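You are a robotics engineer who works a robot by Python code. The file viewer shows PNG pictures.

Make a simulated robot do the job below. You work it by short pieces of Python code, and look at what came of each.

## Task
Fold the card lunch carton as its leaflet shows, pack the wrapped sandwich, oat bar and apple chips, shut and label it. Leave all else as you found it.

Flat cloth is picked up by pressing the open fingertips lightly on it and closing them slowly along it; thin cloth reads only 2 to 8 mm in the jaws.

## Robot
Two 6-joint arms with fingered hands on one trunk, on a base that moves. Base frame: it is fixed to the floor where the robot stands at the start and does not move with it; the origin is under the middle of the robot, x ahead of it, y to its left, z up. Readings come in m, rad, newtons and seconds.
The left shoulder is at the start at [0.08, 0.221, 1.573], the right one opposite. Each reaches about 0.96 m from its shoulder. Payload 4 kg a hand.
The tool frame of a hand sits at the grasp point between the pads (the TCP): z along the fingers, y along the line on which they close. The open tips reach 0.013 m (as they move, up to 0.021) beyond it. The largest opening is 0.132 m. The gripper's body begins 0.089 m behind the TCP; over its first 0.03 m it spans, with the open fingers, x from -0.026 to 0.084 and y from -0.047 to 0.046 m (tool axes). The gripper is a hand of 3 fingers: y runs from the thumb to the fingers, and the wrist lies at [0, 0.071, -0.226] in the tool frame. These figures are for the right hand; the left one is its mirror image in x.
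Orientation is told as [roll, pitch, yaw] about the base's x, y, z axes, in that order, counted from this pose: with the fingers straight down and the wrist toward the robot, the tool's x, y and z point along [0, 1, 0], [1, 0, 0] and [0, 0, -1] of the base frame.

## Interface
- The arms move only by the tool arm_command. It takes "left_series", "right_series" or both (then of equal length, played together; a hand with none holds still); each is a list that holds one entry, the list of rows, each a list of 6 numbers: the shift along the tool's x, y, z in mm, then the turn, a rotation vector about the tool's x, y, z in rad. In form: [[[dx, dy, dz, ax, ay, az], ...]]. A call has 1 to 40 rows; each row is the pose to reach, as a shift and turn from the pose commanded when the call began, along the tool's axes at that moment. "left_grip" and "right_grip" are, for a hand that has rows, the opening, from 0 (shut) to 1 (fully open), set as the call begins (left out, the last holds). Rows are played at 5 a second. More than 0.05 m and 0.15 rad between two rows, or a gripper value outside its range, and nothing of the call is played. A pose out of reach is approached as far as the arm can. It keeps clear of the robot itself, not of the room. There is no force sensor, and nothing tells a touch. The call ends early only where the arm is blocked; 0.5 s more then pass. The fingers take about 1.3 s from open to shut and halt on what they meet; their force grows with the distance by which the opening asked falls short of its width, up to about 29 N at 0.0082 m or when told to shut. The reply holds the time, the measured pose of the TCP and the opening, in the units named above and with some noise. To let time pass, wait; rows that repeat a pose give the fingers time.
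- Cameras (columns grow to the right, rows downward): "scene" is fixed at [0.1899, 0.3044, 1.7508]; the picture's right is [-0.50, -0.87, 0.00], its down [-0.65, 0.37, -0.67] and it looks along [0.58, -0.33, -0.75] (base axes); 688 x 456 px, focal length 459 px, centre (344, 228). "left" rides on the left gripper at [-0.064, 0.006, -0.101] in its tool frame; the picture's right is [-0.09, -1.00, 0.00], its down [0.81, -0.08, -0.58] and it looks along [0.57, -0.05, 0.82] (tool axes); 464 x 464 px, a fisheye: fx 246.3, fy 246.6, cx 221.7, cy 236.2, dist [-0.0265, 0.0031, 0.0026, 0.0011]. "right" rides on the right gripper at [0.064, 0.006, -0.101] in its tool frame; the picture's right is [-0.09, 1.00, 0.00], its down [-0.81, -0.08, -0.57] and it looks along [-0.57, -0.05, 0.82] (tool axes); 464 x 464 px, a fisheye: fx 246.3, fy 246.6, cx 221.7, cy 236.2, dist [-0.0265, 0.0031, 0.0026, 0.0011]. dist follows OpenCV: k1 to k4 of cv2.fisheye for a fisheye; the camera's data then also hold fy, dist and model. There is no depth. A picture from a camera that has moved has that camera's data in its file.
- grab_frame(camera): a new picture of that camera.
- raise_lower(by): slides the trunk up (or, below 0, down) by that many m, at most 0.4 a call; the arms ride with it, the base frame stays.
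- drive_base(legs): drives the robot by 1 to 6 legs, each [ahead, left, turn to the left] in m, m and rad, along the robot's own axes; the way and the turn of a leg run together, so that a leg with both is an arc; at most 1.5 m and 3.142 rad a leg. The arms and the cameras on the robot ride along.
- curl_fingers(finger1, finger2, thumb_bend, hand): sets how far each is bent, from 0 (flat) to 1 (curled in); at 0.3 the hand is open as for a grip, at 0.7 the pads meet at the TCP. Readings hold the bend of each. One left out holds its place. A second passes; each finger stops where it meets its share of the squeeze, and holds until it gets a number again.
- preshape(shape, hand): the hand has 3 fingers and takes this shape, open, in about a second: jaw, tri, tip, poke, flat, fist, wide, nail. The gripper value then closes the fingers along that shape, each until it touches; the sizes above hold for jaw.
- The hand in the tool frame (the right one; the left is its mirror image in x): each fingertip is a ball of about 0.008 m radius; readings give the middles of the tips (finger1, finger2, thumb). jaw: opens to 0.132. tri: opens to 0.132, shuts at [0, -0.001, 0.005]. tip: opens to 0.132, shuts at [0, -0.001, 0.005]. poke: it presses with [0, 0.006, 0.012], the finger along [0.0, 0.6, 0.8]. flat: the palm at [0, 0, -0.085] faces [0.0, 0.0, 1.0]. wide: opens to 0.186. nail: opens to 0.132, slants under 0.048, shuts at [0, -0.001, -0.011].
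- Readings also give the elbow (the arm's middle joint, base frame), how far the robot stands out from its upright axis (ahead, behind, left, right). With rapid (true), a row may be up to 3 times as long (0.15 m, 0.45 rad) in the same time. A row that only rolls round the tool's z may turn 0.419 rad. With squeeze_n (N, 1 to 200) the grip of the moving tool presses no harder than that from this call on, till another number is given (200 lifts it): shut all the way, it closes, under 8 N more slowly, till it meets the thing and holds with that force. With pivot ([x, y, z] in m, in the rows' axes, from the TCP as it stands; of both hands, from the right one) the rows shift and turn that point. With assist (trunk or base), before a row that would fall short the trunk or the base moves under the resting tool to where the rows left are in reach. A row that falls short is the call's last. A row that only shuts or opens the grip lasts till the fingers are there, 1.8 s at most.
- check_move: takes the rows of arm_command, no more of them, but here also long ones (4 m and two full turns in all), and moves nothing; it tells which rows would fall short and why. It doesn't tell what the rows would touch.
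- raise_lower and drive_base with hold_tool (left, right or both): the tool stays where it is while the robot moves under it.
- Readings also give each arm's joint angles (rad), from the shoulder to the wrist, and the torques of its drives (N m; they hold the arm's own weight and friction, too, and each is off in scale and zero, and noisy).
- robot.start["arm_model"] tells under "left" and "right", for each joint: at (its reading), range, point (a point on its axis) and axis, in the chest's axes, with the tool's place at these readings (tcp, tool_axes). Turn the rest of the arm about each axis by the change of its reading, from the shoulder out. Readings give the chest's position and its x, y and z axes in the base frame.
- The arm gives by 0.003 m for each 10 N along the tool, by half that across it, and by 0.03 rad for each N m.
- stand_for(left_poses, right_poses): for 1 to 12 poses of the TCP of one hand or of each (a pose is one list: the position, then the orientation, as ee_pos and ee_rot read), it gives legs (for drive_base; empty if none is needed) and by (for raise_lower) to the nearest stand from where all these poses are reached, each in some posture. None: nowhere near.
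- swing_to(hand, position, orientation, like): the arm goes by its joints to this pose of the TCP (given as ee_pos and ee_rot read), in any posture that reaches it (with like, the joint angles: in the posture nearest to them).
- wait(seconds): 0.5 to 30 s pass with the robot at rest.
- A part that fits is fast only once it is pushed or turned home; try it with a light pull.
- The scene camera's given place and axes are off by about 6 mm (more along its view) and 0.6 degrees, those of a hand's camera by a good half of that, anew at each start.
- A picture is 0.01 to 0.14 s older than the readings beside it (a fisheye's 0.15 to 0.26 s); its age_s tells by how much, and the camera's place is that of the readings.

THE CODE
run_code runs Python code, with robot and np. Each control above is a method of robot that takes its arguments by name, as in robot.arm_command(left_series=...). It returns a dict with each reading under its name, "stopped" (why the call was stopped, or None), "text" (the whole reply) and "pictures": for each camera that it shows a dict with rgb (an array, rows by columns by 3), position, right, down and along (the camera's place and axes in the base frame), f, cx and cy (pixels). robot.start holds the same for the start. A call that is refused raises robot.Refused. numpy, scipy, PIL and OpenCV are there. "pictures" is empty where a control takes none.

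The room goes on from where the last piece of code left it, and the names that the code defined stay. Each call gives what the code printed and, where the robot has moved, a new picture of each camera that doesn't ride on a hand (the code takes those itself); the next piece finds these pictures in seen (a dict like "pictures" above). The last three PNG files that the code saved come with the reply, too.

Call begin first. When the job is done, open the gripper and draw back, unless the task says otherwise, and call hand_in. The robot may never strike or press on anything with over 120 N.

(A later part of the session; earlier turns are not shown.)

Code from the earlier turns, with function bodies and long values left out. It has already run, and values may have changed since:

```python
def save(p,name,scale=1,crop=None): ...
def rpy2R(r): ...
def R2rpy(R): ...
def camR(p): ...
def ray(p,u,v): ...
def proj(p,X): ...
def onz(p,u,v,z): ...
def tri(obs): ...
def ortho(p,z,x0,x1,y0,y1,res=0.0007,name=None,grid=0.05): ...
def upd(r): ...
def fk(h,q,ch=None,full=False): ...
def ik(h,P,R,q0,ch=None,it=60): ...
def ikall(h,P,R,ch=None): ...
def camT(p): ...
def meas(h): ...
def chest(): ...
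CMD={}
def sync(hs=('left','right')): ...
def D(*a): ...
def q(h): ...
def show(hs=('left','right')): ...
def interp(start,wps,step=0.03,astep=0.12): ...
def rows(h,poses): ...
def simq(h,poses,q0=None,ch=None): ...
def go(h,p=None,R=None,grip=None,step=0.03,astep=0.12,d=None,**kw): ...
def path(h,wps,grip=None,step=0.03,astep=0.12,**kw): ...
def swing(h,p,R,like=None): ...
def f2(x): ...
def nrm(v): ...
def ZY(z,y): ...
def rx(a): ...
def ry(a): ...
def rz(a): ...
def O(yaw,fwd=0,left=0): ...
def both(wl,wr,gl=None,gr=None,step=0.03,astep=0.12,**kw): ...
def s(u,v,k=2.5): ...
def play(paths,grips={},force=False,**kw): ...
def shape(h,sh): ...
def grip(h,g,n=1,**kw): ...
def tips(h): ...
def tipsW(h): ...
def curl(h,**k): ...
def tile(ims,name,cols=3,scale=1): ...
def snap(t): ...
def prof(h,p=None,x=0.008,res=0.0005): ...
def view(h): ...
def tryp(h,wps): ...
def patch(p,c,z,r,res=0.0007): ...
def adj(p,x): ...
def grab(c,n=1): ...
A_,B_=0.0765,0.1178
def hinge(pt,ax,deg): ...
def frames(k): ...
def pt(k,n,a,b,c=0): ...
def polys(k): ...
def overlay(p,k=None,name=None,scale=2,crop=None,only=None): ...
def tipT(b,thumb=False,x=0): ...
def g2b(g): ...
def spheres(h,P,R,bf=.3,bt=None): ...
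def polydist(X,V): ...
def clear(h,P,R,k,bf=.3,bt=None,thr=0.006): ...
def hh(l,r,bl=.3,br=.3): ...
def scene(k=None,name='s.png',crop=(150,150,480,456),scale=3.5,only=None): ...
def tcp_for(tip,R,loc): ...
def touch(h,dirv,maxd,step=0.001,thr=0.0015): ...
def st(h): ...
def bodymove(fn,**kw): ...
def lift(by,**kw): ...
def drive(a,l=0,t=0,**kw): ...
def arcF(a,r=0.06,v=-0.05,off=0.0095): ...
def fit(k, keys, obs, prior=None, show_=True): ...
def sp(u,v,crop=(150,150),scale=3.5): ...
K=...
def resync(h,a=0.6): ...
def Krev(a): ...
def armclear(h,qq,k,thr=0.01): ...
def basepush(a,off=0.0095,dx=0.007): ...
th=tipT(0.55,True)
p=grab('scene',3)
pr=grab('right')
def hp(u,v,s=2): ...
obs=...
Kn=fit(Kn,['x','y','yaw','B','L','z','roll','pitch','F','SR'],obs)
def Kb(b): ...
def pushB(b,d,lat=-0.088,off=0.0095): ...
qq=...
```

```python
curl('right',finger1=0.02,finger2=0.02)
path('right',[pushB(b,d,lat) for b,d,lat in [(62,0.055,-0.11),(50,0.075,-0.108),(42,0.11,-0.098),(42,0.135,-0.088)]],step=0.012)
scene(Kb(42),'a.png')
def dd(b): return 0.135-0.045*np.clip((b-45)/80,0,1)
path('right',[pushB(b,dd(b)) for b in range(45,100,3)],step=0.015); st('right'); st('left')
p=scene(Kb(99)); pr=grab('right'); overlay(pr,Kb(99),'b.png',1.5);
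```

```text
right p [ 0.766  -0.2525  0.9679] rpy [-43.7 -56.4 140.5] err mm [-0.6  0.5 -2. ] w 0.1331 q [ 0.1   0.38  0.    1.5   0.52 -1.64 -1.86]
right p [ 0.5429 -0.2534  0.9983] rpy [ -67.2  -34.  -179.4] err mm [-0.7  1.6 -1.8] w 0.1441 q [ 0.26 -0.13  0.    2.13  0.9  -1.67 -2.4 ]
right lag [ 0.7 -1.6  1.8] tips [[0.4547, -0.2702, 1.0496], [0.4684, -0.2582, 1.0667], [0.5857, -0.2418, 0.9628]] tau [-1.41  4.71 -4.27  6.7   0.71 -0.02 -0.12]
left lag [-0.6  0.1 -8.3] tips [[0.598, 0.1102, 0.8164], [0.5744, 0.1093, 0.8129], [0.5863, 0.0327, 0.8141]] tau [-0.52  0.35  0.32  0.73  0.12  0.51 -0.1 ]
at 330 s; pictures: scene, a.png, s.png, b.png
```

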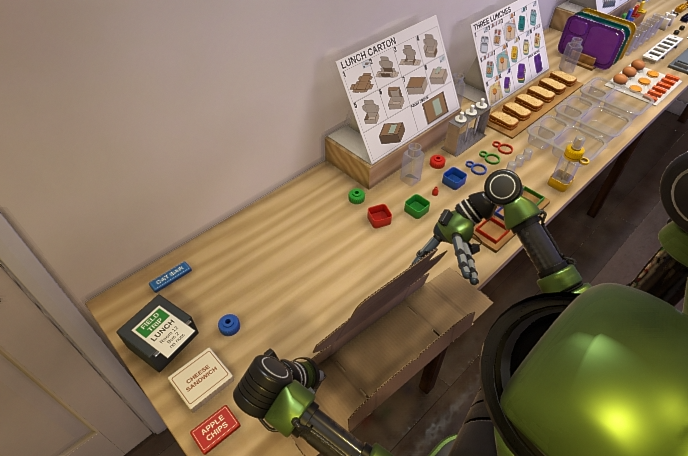

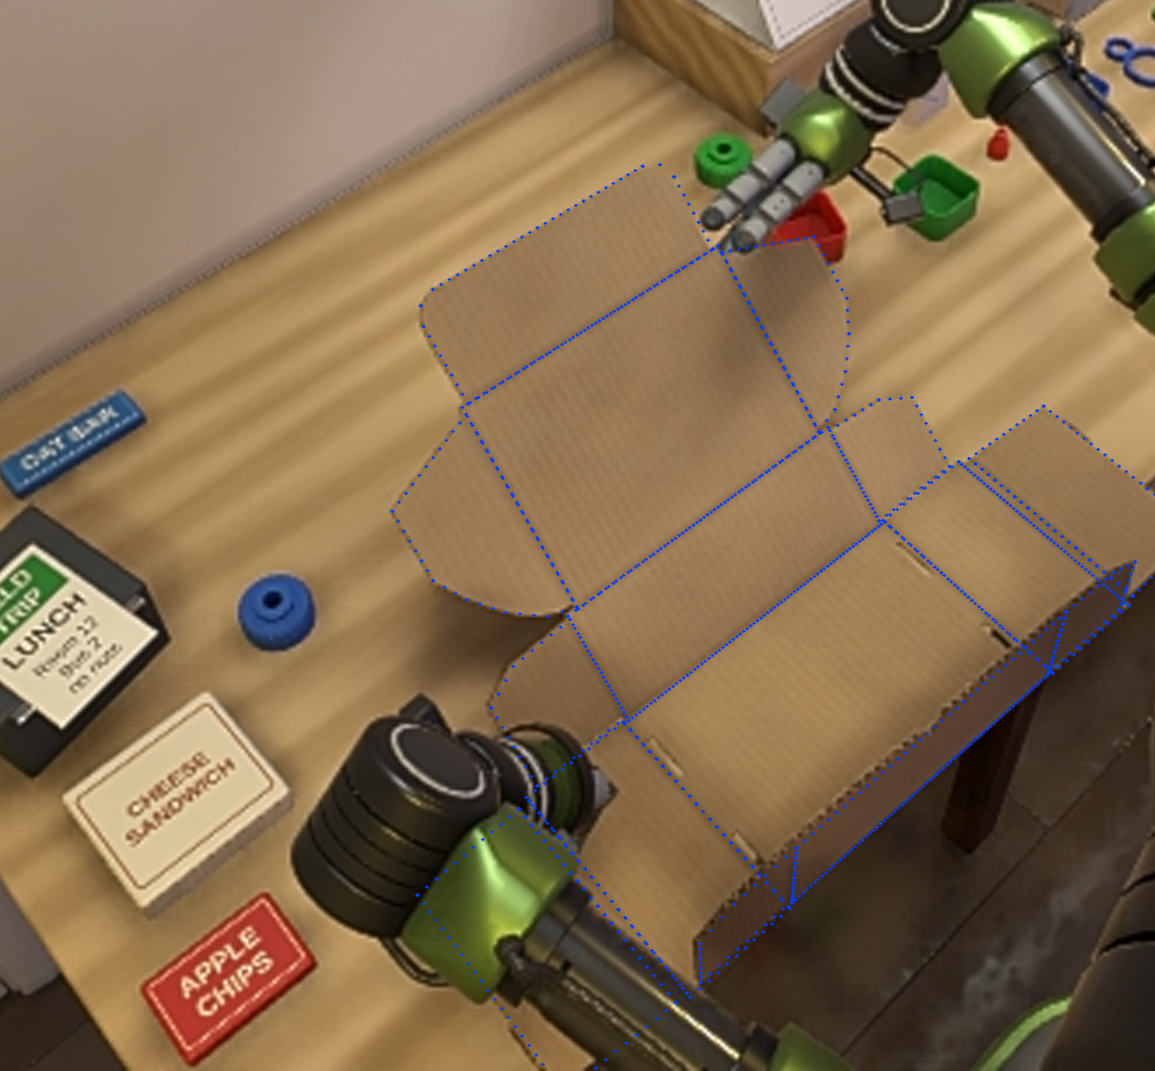

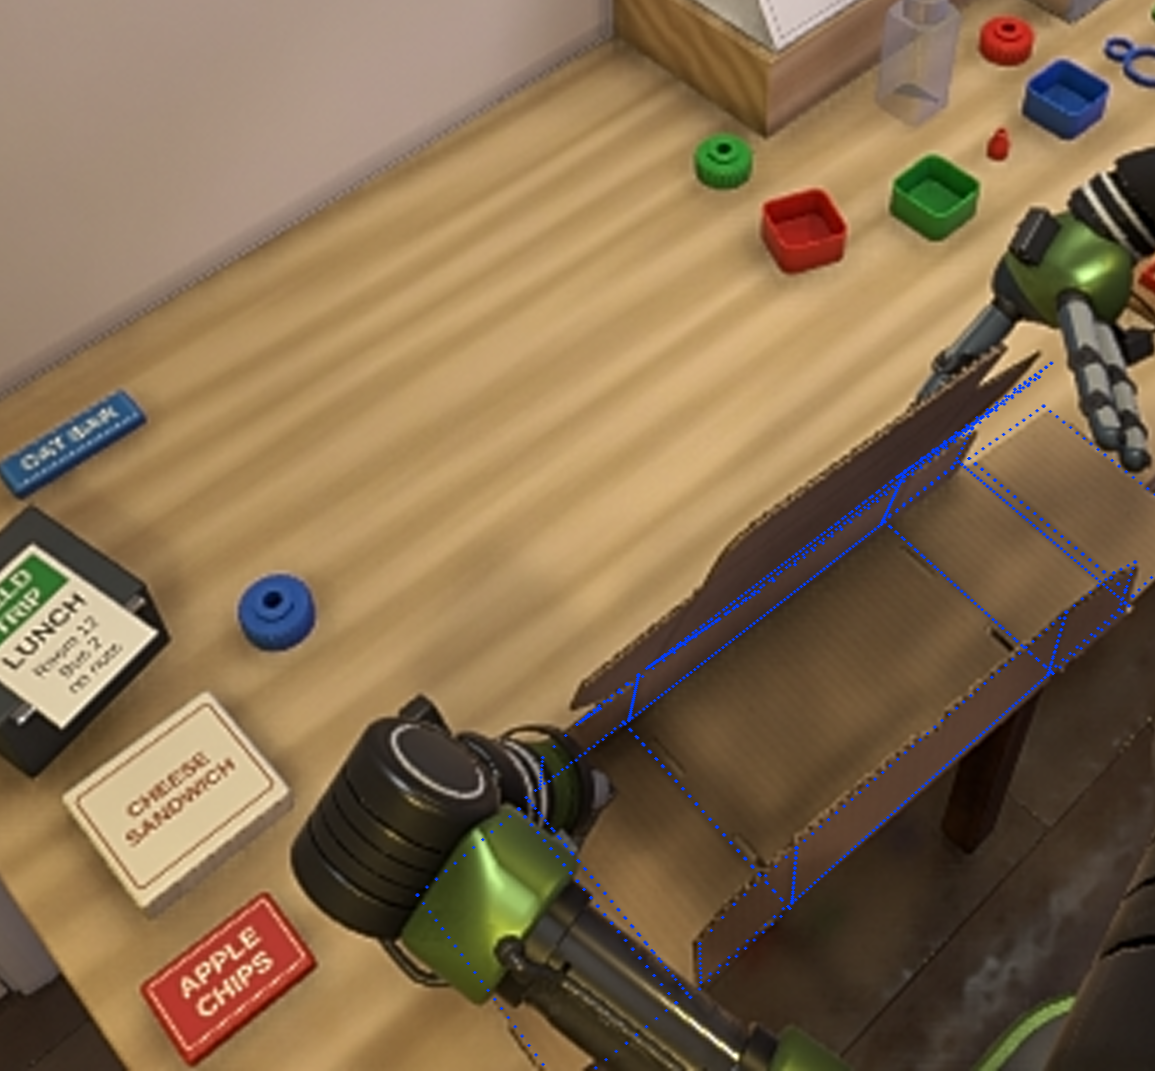

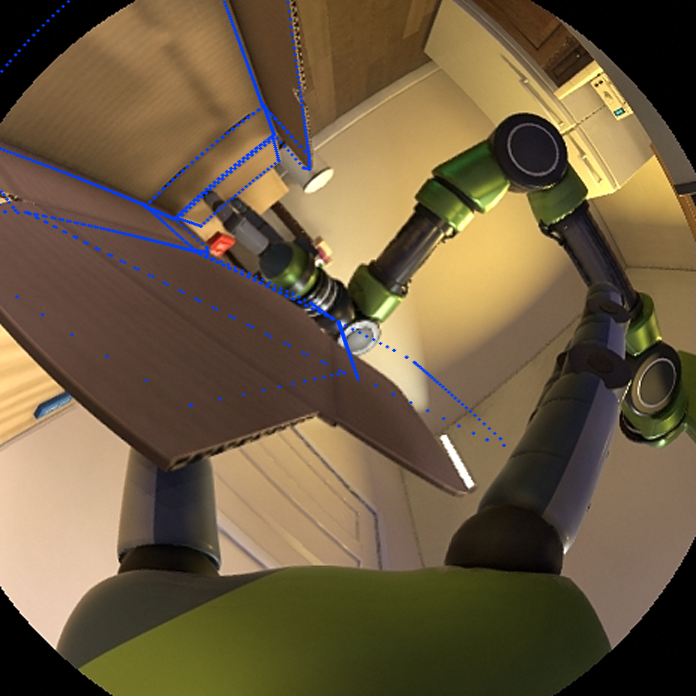

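```python
path('right',[pushB(b,dd(b)) for b in range(102,130,3)],step=0.012); st('right'); st('left')
robot.wait(seconds=1)
p=scene(dict(K,B=128,L=8),'a.png'); pr=grab('right')
path('right',[pushB(b,dd(b)) for b in range(126,70,-4)],step=0.015); robot.wait(seconds=1)
p2=scene(dict(K,B=90,L=0)); pr2=grab('right')
tile([overlay(pr,dict(K,B=128,L=8),scale=1.5),overlay(pr2,dict(K,B=90,L=0),scale=1.5)],'b.png',2)
```

```text
right p [ 0.4703 -0.2549  0.9396] rpy [ -68.2  -29.6 -174.9] err mm [-1.3 -1.  -2.6] w 0.1427 q [ 0.33 -0.34  0.    2.12  0.96 -1.6  -2.7 ]
right lag [1.3 1.  2.6] tips [[0.3798, -0.2787, 0.9837], [0.3913, -0.2662, 1.002], [0.5129, -0.2394, 0.9086]] tau [-1.12  1.21 -4.03  6.22  0.1  -0.18 -0.18]
left lag [-0.4  0.6 -8.2] tips [[0.5979, 0.1097, 0.8164], [0.5742, 0.1093, 0.8134], [0.5859, 0.0323, 0.8139]] tau [ 0.79  0.42 -0.05  0.72 -0.05  0.45  0.07]
right p [ 0.6283 -0.2544  1.0189] rpy [-62.  -44.8 168.2] err mm [-0.  -0.6 -3. ] w 0.1436 q [ 0.18  0.09  0.    2.    0.75 -1.73 -2.09]
at 338 s; pictures: scene, a.png, s.png, b.png
```

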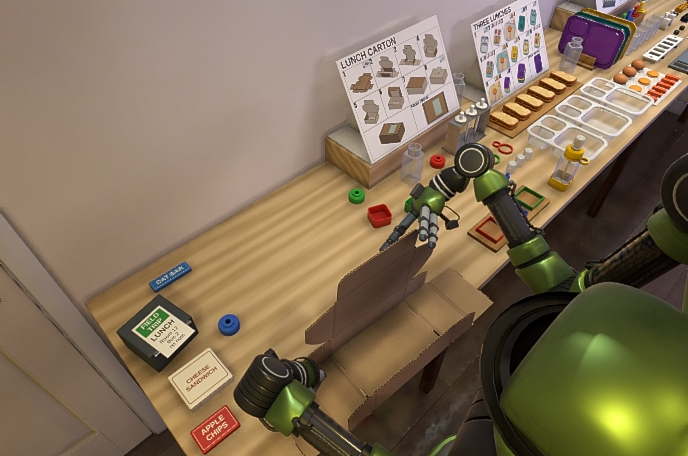

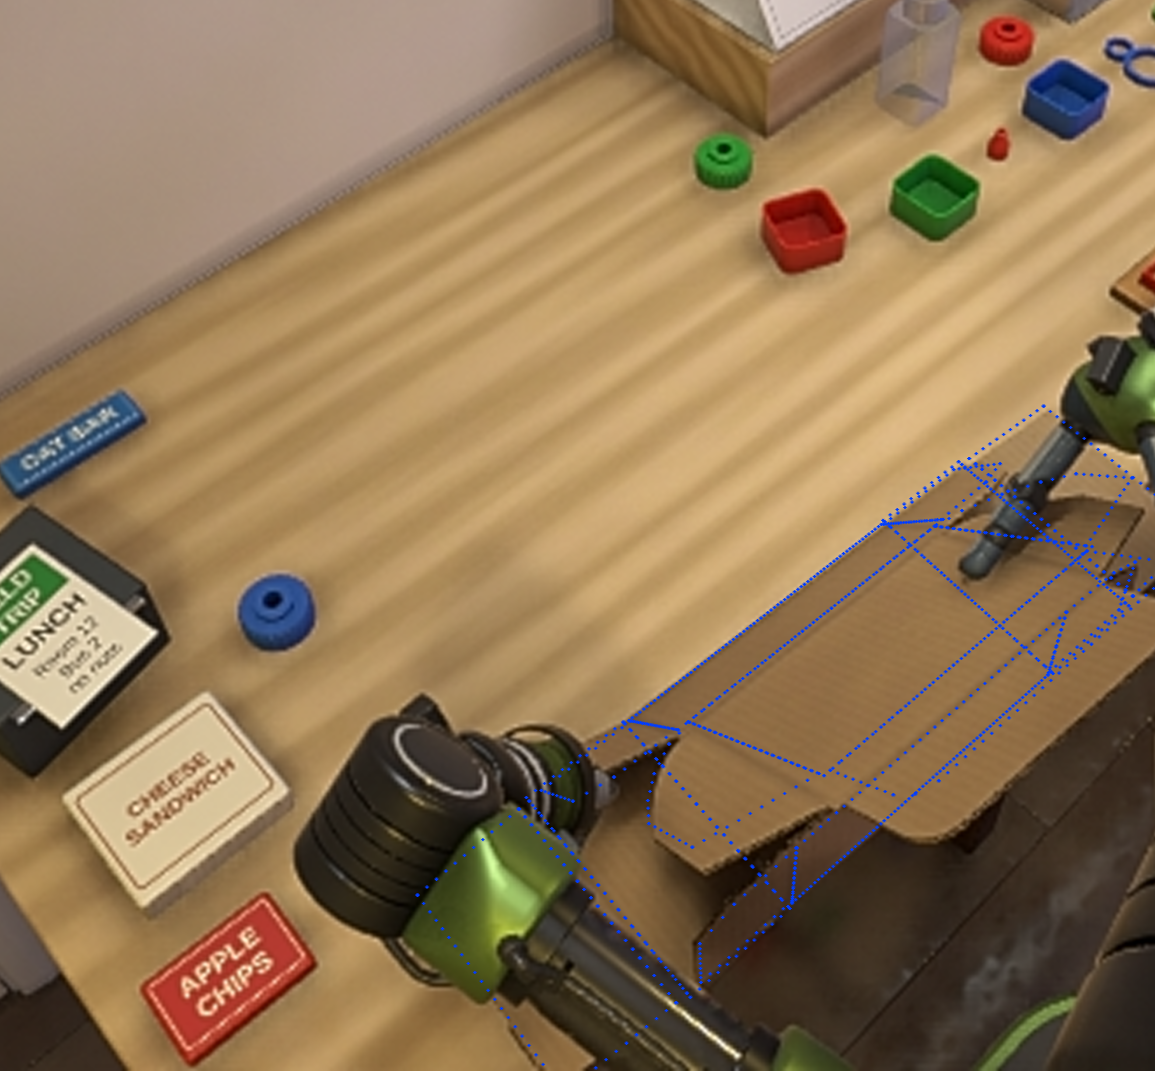

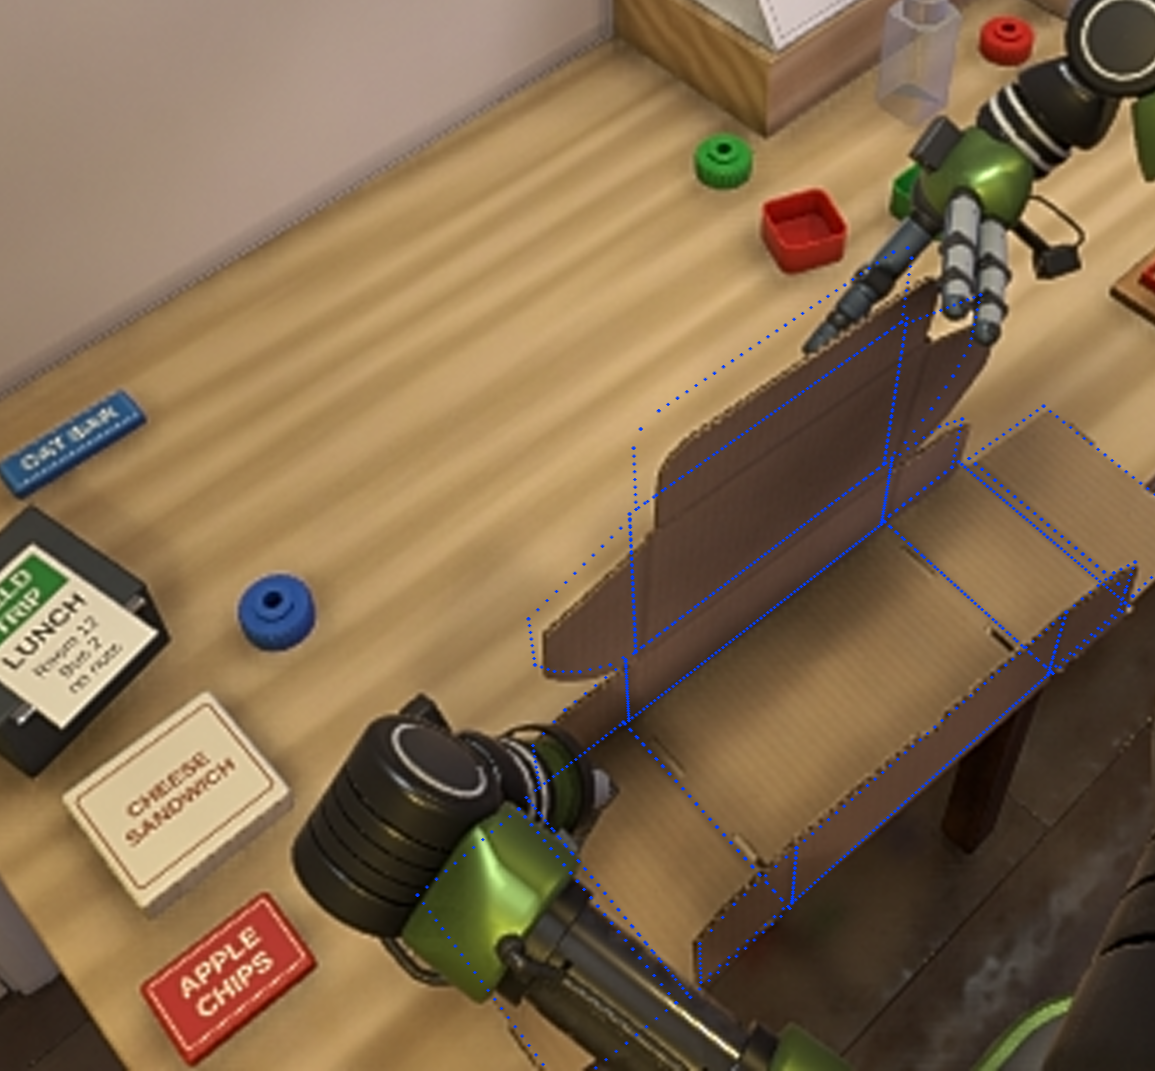

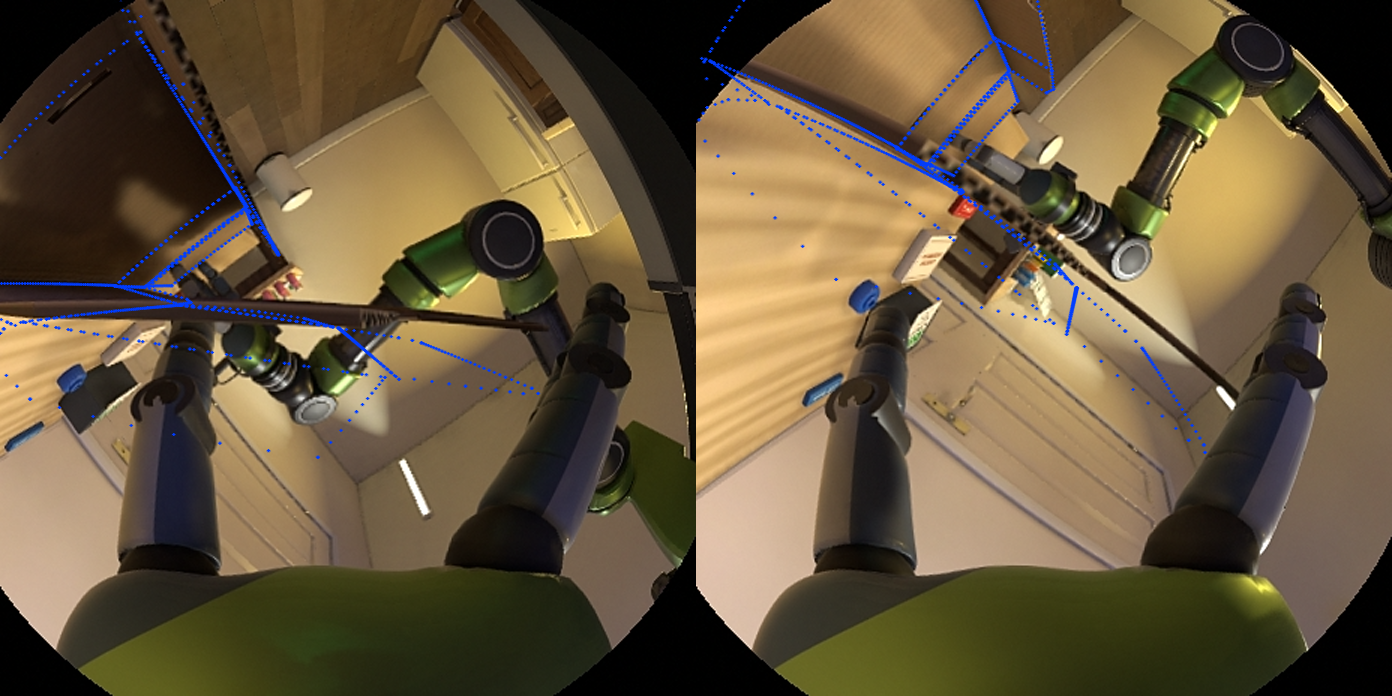

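```python
K.update(B=93,L=3)
go('right',d=[0.0,-0.14,0.0],step=0.02); resync('right')
def mir(R): 
    M=np.diag([1,-1,1.]); return M@R@np.diag([-1,1,1.])
def CF(k=None): 
    k=k or K; return np.array([k['x'],k['y'],k['z']]),rz(k['yaw'])
def cp(s_,a,lat,z,k=None):
    o,R=CF(k); return o+R@np.array([a,s_*lat,z])
def cR(s_,Rright,k=None): return CF(k)[1]@(Rright if s_<0 else mir(Rright))
ch=chest()
for du,dz in [(0,0),(-0.08,0),(-0.08,0.08)]:
  ch2=(ch[0]+[du,0,dz],ch[1])
  for el in (35,50):
    RE=ZY([0,np.cos(np.radians(el)),-np.sin(np.radians(el))],[-1,0,0])
    for lat in (0.20,0.09):
        print(du,dz,el,lat,[f2(x) for x in ikall('right',cp(-1,0,lat,0.04),cR(-1,RE),ch2)])
```

```text
right p [ 0.6281 -0.3944  1.0202] rpy [-62.1 -44.7 168.4] err mm [-0.3 -0.6 -1.7] w 0.1436 q [ 0.51  0.21  0.    1.84  0.85 -1.91 -2.32]
0 0 35 0.2 [[0.61, -0.27, 0.0, 1.84, -2.04, 1.36, -0.32], [0.61, -0.27, 0.0, 1.84, 1.1, -1.36, 2.82]]
0 0 35 0.09 [[0.21, -0.38, 0.0, 1.92, -2.11, 0.99, -0.13]]
0 0 50 0.2 [[0.48, -0.33, 0.0, 2.01, -2.29, 1.26, -0.26], [0.48, -0.33, 0.0, 2.01, 0.85, -1.26, 2.88]]
0 0 50 0.09 [[0.04, -0.4, 0.0, 2.06, -2.5, 0.94, 0.09]]
-0.08 0 35 0.2 [[0.48, -0.09, 0.0, 1.68, -2.06, 1.25, -0.24], [0.48, -0.09, 0.0, 1.68, 1.08, -1.25, 2.9]]
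-0.08 0 35 0.09 [[0.15, -0.17, 0.0, 1.75, -2.15, 0.97, -0.06]]
-0.08 0 50 0.2 [[0.37, -0.13, 0.0, 1.84, -2.34, 1.19, -0.16], [0.37, -0.13, 0.0, 1.84, 0.8, -1.19, 2.98]]
-0.08 0 50 0.09 [[0.03, -0.18, 0.0, 1.89, -2.52, 0.97, 0.13]]
-0.08 0.08 35 0.2 [[0.48, -0.05, 0.0, 1.39, -1.97, 1.14, -0.47], [0.48, -0.05, 0.0, 1.39, 1.17, -1.14, 2.67]]
-0.08 0.08 35 0.09 [[0.16, -0.12, 0.0, 1.47, -1.98, 0.86, -0.32], [0.15, -0.12, 0.0, 1.47, 1.16, -0.86, 2.82]]
-0.08 0.08 50 0.2 [[0.37, -0.12, 0.0, 1.59, -2.25, 1.04, -0.35], [0.37, -0.12, 0.0, 1.59, 0.89, -1.04, 2.79]]
-0.08 0.08 50 0.09 [[0.03, -0.16, 0.0, 1.63, -2.4, 0.79, -0.06]]
at 340 s; pictures: scene
```

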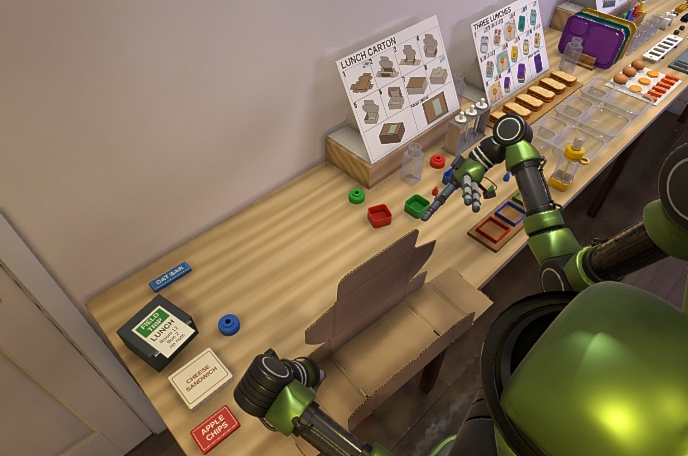

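```python
go('left',d=[0,0,0.016],step=0.004,quiet=True)
go('left',[0.60,0.13,0.90],O(90,30),step=0.015); resync('left')
go('right',[0.70,-0.47,1.0],CMD['right'][1],quiet=True)
lift(0.07); drive(-0.09)
wps=[([0.66,-0.48,1.03],rz(60)@O(0,65)),([0.70,-0.50,1.02],O(0,70)),([0.68,-0.52,1.0],O(-45,60)),([0.64,-0.50,0.97],O(-90,45))]
Q,e=simq('right',interp(CMD['right'],wps)); print(e); print(Q[::5].round(2))
scene(K);
```

```text
left p [0.6019 0.1299 0.9004] rpy [-29.7  -0.2  90. ] err mm [ 1.9 -0.1  0.4] w 0.0594 q [ 0.5  -0.2   0.    2.15  0.87 -1.79  1.16]
chest [ 0.1529 -0.1625  1.4488] heading [0.1861, -0.1212, 0.231]
chest [ 0.0674 -0.1612  1.4491] heading [0.0959, -0.1452, 0.232]
9.955099660649303e-06
[[ 0.57  0.44  0.    1.42  0.78 -1.82 -2.4 ]
 [ 0.56  0.38  0.    1.51  0.6  -1.82 -1.87]
 [ 0.52  0.3   0.    1.63  0.46 -1.84 -1.31]
 [ 0.44  0.11  0.    1.84  0.34 -1.58 -0.72]
 [ 0.35  0.07  0.    1.87  0.29 -1.52 -0.16]
 [ 0.47  0.11  0.    1.8   0.65 -1.65  0.19]
 [ 0.5   0.05  0.    1.81  0.88 -1.61  0.71]]
at 348 s; pictures: scene, s.png
```

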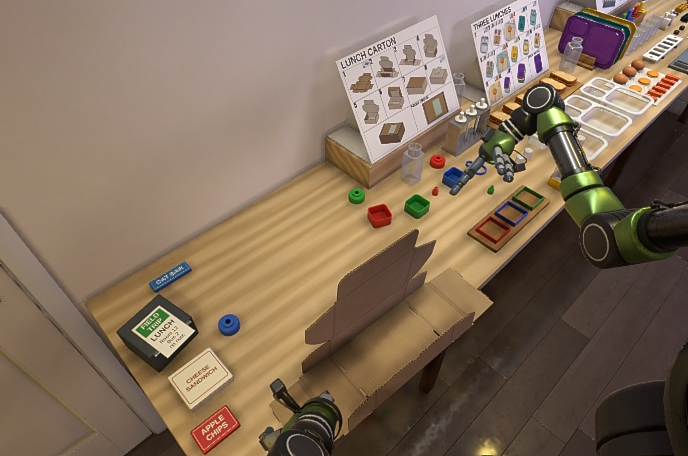

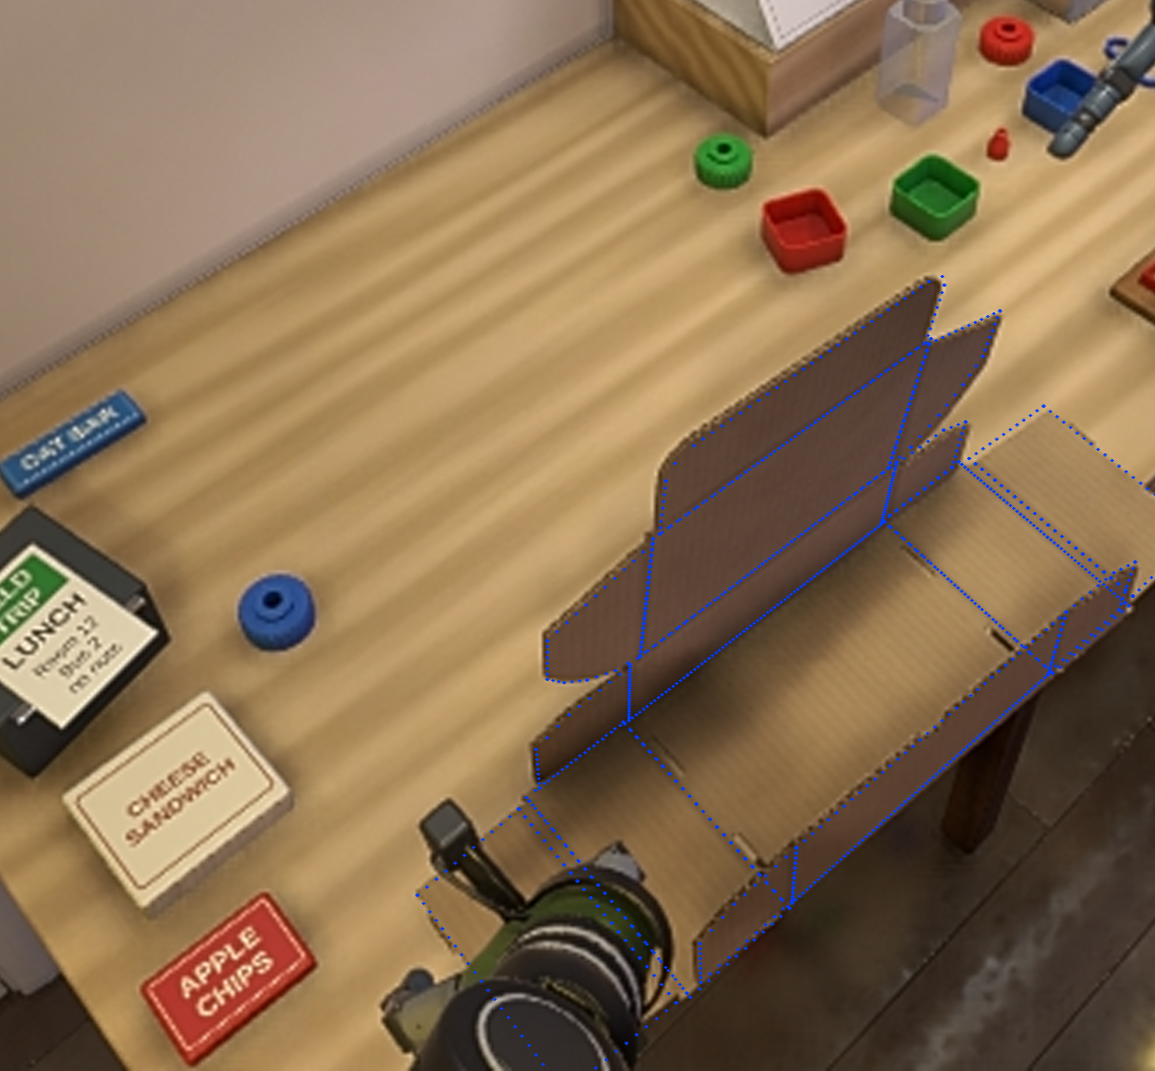

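```python
path('right',wps); resync('right')
shape('right','wide'); shape('left','wide')
el=36
RE=ZY([0,np.cos(np.radians(el)),-np.sin(np.radians(el))],[-1,0,0])
REm=ZY([0.25,0.6,-0.75],[-0.8,-0.6,0])
W={}
for h,s_ in (('left',1),('right',-1)):
    W[h]=[(cp(s_,0.02,0.30,0.15),cR(s_,REm)),(cp(s_,0,0.26,0.11),cR(s_,RE)),(cp(s_,0,0.20,0.07),cR(s_,RE))]
    Pp=interp(CMD[h],W[h]); Q,e=simq(h,Pp); print(h,e,Q[-1].round(2),Q[:,6].max(),[clear(h,*x,K,0.05) for x in Pp if clear(h,*x,K,0.05)])
    Q,e=simq(h,interp(W[h][-1],[(cp(s_,0.02,0.152,0.043),cR(s_,RE)),(cp(s_,0.025,0.085,0.043),cR(s_,RE))]),Q[-1]); print(e,Q[-1].round(2))
```

```text
right p [ 0.6378 -0.4982  0.9739] rpy [ 45.3  -0.4 -90.1] err mm [-2.2  1.8  3.9] w 0.1436 q [ 0.5   0.02  0.    1.84  0.97 -1.56  0.9 ]
left 4.034275709888824e-06 [ 0.43  0.04  0.    1.43  1.11 -1.24  2.76] 2.7959393498269134 []
7.467221299482698e-06 [ 0.13  0.02  0.    1.37  1.12 -0.93  2.83]
right 3.0471725032816754e-06 [ 0.46 -0.06  0.    1.53  1.1  -1.18  2.8 ] 2.8361185227243677 []
6.975697676929265e-06 [ 0.13 -0.05  0.    1.45  1.1  -0.85  2.89]
at 357 s; pictures: scene
```

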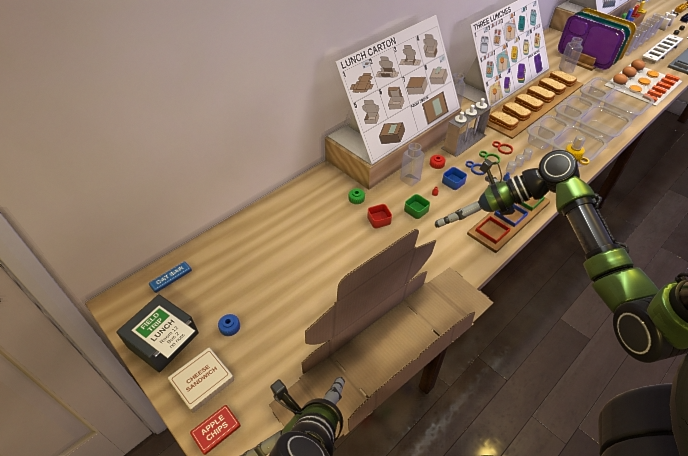

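```python
both(W['left'],W['right']); resync('left');resync('right')
def pair(a,lat,z,k=None,R=None): 
    R=RE if R is None else R
    return [[(cp(s_,a,lat,z,k),cR(s_,R,k))] for s_ in (1,-1)]
both(*pair(0,0.195,0.06),step=0.01)
pl=grab('left');pr=grab('right'); tile([overlay(pl,K,scale=1.5),overlay(pr,K,scale=1.5)],'a.png',2); print(tipsW('left'),tipsW('right'))
```

```text
left p [0.5522 0.0422 0.8712] rpy [ 53.9   0.1 177.3] err mm [-1.8  3.4 -0.3] w 0.1836 q [ 0.45  0.03  0.    1.45  1.11 -1.25  2.76]
right p [ 0.5338 -0.3591  0.8698] rpy [-54.    0.1 177.2] err mm [-1.   1.7 -1.7] w 0.1844 q [ 0.46 -0.07  0.    1.56  1.1  -1.18  2.8 ]
left p [0.5537 0.0322 0.8612] rpy [ 54.   -0.1 177.3] err mm [-0.1 -1.6 -0.3] w 0.1836 q [ 0.43  0.03  0.    1.42  1.12 -1.22  2.74]
right p [ 0.5332 -0.3551  0.8624] rpy [-54.    0.1 177.2] err mm [-1.9  0.7  0.9] w 0.1844 q [ 0.46 -0.07  0.    1.53  1.11 -1.17  2.78]
[[0.4523 0.0538 0.8597]
 [0.4532 0.039  0.8781]
 [0.6545 0.038  0.8689]] [[ 0.4305 -0.3672  0.8591]
 [ 0.4331 -0.3518  0.8777]
 [ 0.6342 -0.3709  0.8704]]
at 364 s; pictures: scene, a.png
```

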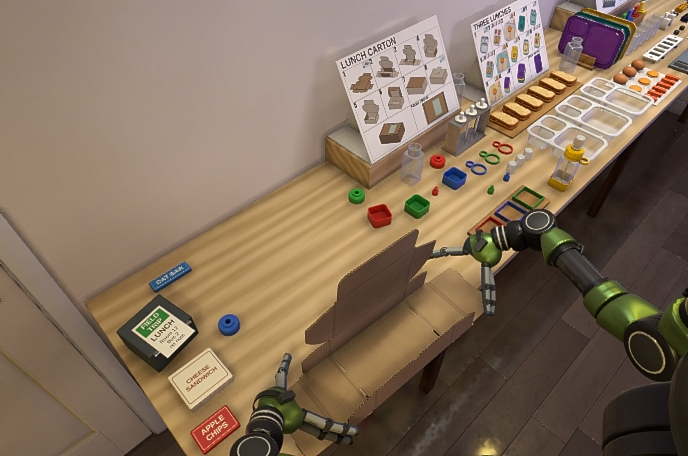

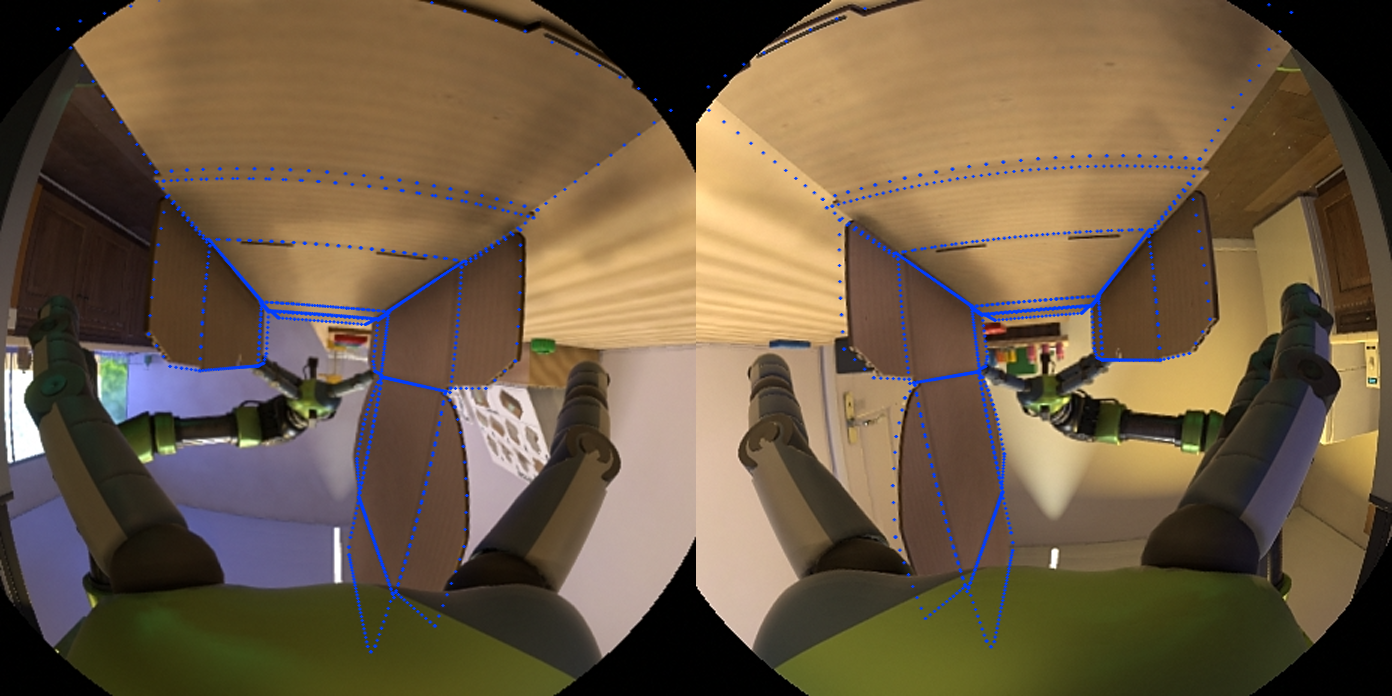

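```python
K['y']=-0.160
both(*pair(0,0.150,0.043),step=0.008,quiet=True)
both(*pair(0,0.150,0.043),0.84,0.84,quiet=True)
K2=dict(K,x=0.572,yaw=0.2)
both(*pair(0,0.150,0.043,K2),step=0.004)
pl=grab('left');pr=grab('right'); K2['x']=0.566; tile([overlay(pl,K2,scale=1.5),overlay(pr,K2,scale=1.5)],'a.png',2); print(tipsW('left'),tipsW('right')); p=scene(K2)
```

```text
left p [ 0.5709 -0.0112  0.8448] rpy [  54.    -0.3 -179.9] err mm [-0.6 -1.2  0.3] w 0.1515 q [ 0.3   0.02  0.    1.38  1.13 -1.05  2.78]
right p [ 0.5725 -0.3111  0.8463] rpy [ -53.9    0.1 -179.6] err mm [-0.1 -1.1  1.8] w 0.1587 q [ 0.3   0.02  0.    1.38  1.13 -1.05  2.77]
[[ 0.4884 -0.0043  0.8346]
 [ 0.4887 -0.0179  0.855 ]
 [ 0.6543 -0.0111  0.8448]] [[ 0.4913 -0.3194  0.8369]
 [ 0.486  -0.3068  0.8578]
 [ 0.6557 -0.3109  0.8465]]
at 369 s; pictures: scene, a.png, s.png
```

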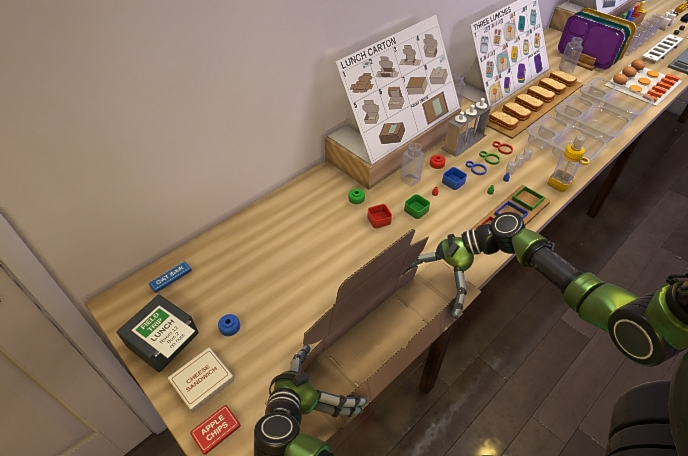

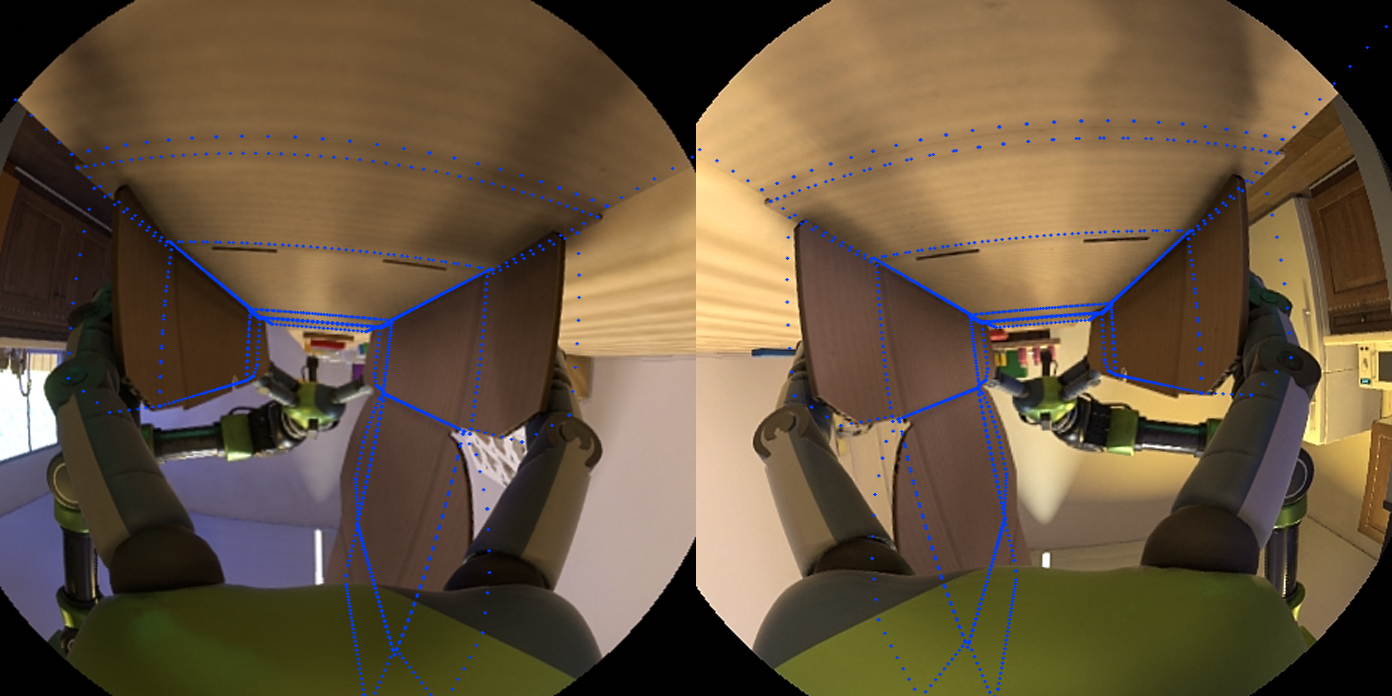

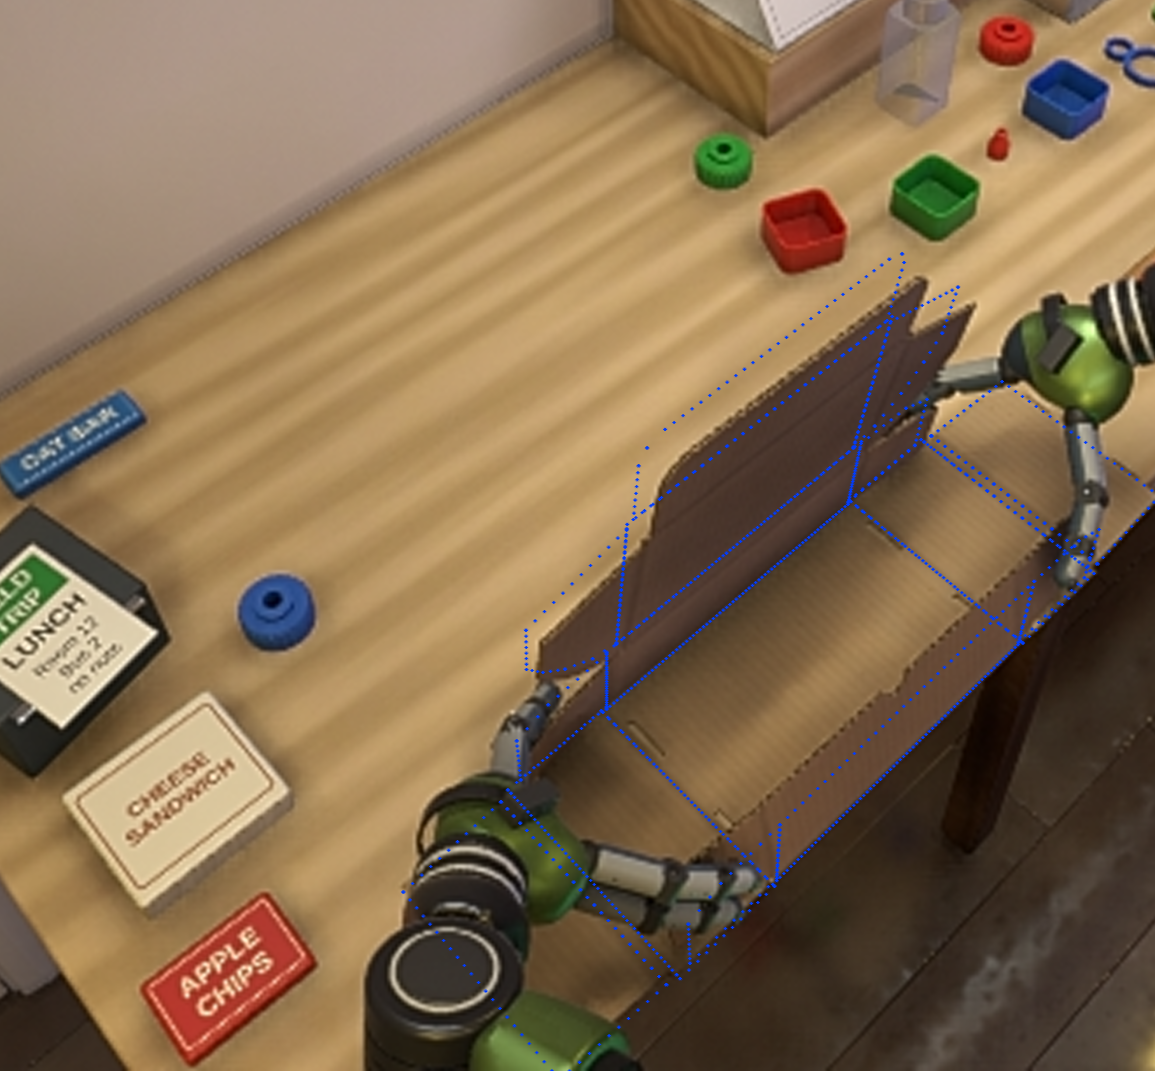

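```python
K.update(x=0.567,yaw=0.1)
for g,lat in [(0.72,0.153),(0.60,0.155),(0.48,0.156),(0.36,0.156),(0.25,0.154)]:
    w=pair(0,lat,0.037); play({'left':w[0]*2,'right':w[1]*2},{'left':g,'right':g},quiet=True)
print(tipsW('left'),tipsW('right'))
K2=dict(K,eFL=60,eFR=60,eBL=60,eBR=60)
pl=grab('left');pr=grab('right'); tile([overlay(pl,K2,scale=1.5),overlay(pr,K2,scale=1.5)],'a.png',2);  p=scene(K2)
```

```text
[[ 0.5025 -0.0031  0.827 ]
 [ 0.5113 -0.0183  0.8451]
 [ 0.6257 -0.0104  0.8355]] [[ 0.5066 -0.3188  0.8303]
 [ 0.5196 -0.3053  0.8498]
 [ 0.6198 -0.3138  0.8418]]
at 374 s; pictures: scene, a.png, s.png
```

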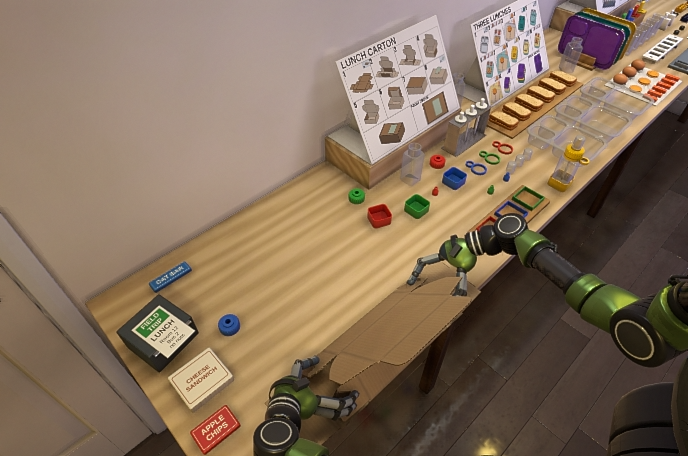

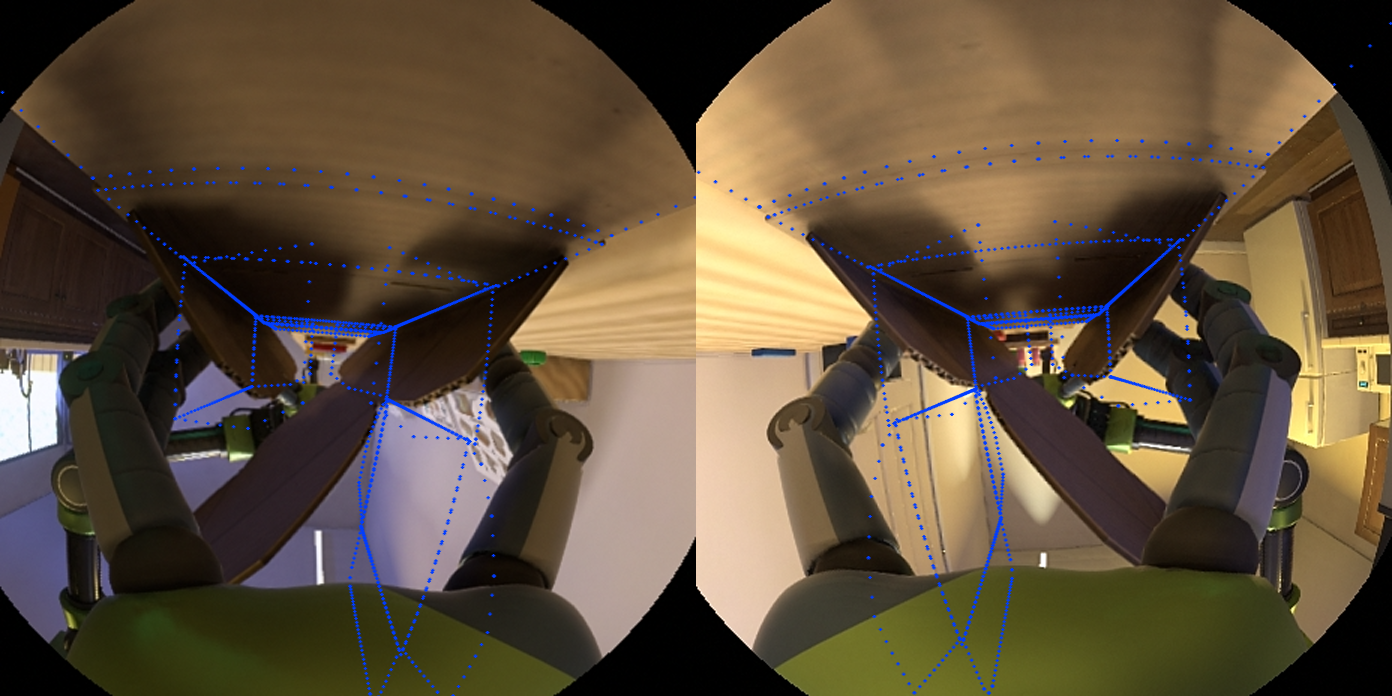

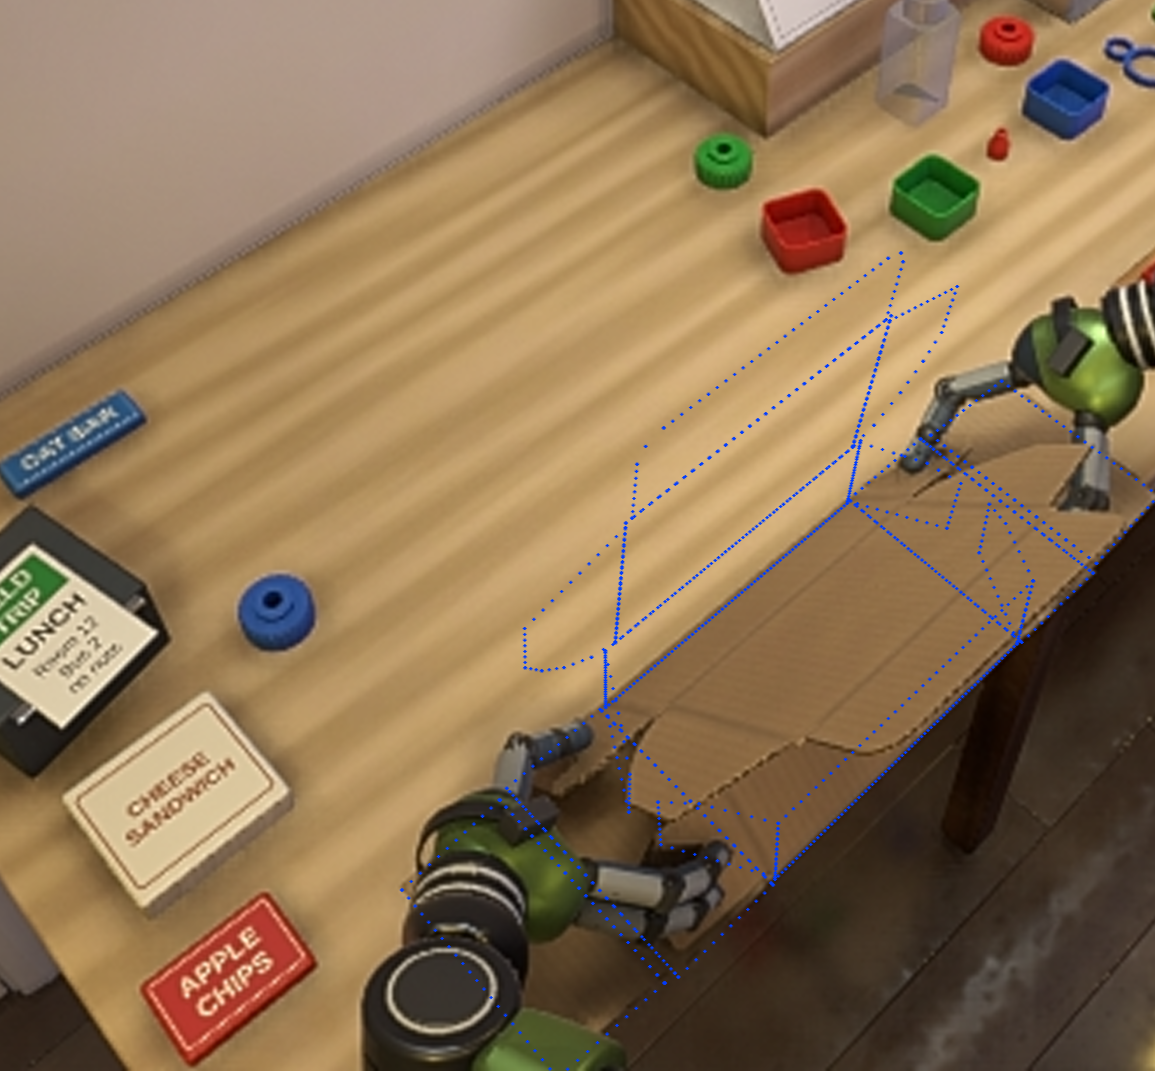

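```python
for g in (0.6,0.7,0.85,1.0):
    w=pair(0,0.154,0.040); play({'left':w[0]*2,'right':w[1]*2},{'left':g,'right':g},quiet=True)
both(*pair(0,0.21,0.07),step=0.01); robot.wait(seconds=1)
pl=grab('left');pr=grab('right'); tile([overlay(pl,K,scale=1.5),overlay(pr,K,scale=1.5)],'a.png',2);  p=scene(K)
```

```text
left p [0.5664 0.0473 0.8706] rpy [  54.    -0.2 -179.9] err mm [-0.2 -2.7 -0.9] w 0.1842 q [ 0.45  0.04  0.    1.43  1.1  -1.21  2.78]
right p [ 0.566  -0.3702  0.8734] rpy [ -54.     0.3 -179.9] err mm [-1.4 -0.2  1.9] w 0.1861 q [ 0.45  0.04  0.    1.43  1.11 -1.21  2.78]
at 382 s; pictures: scene, a.png, s.png
```

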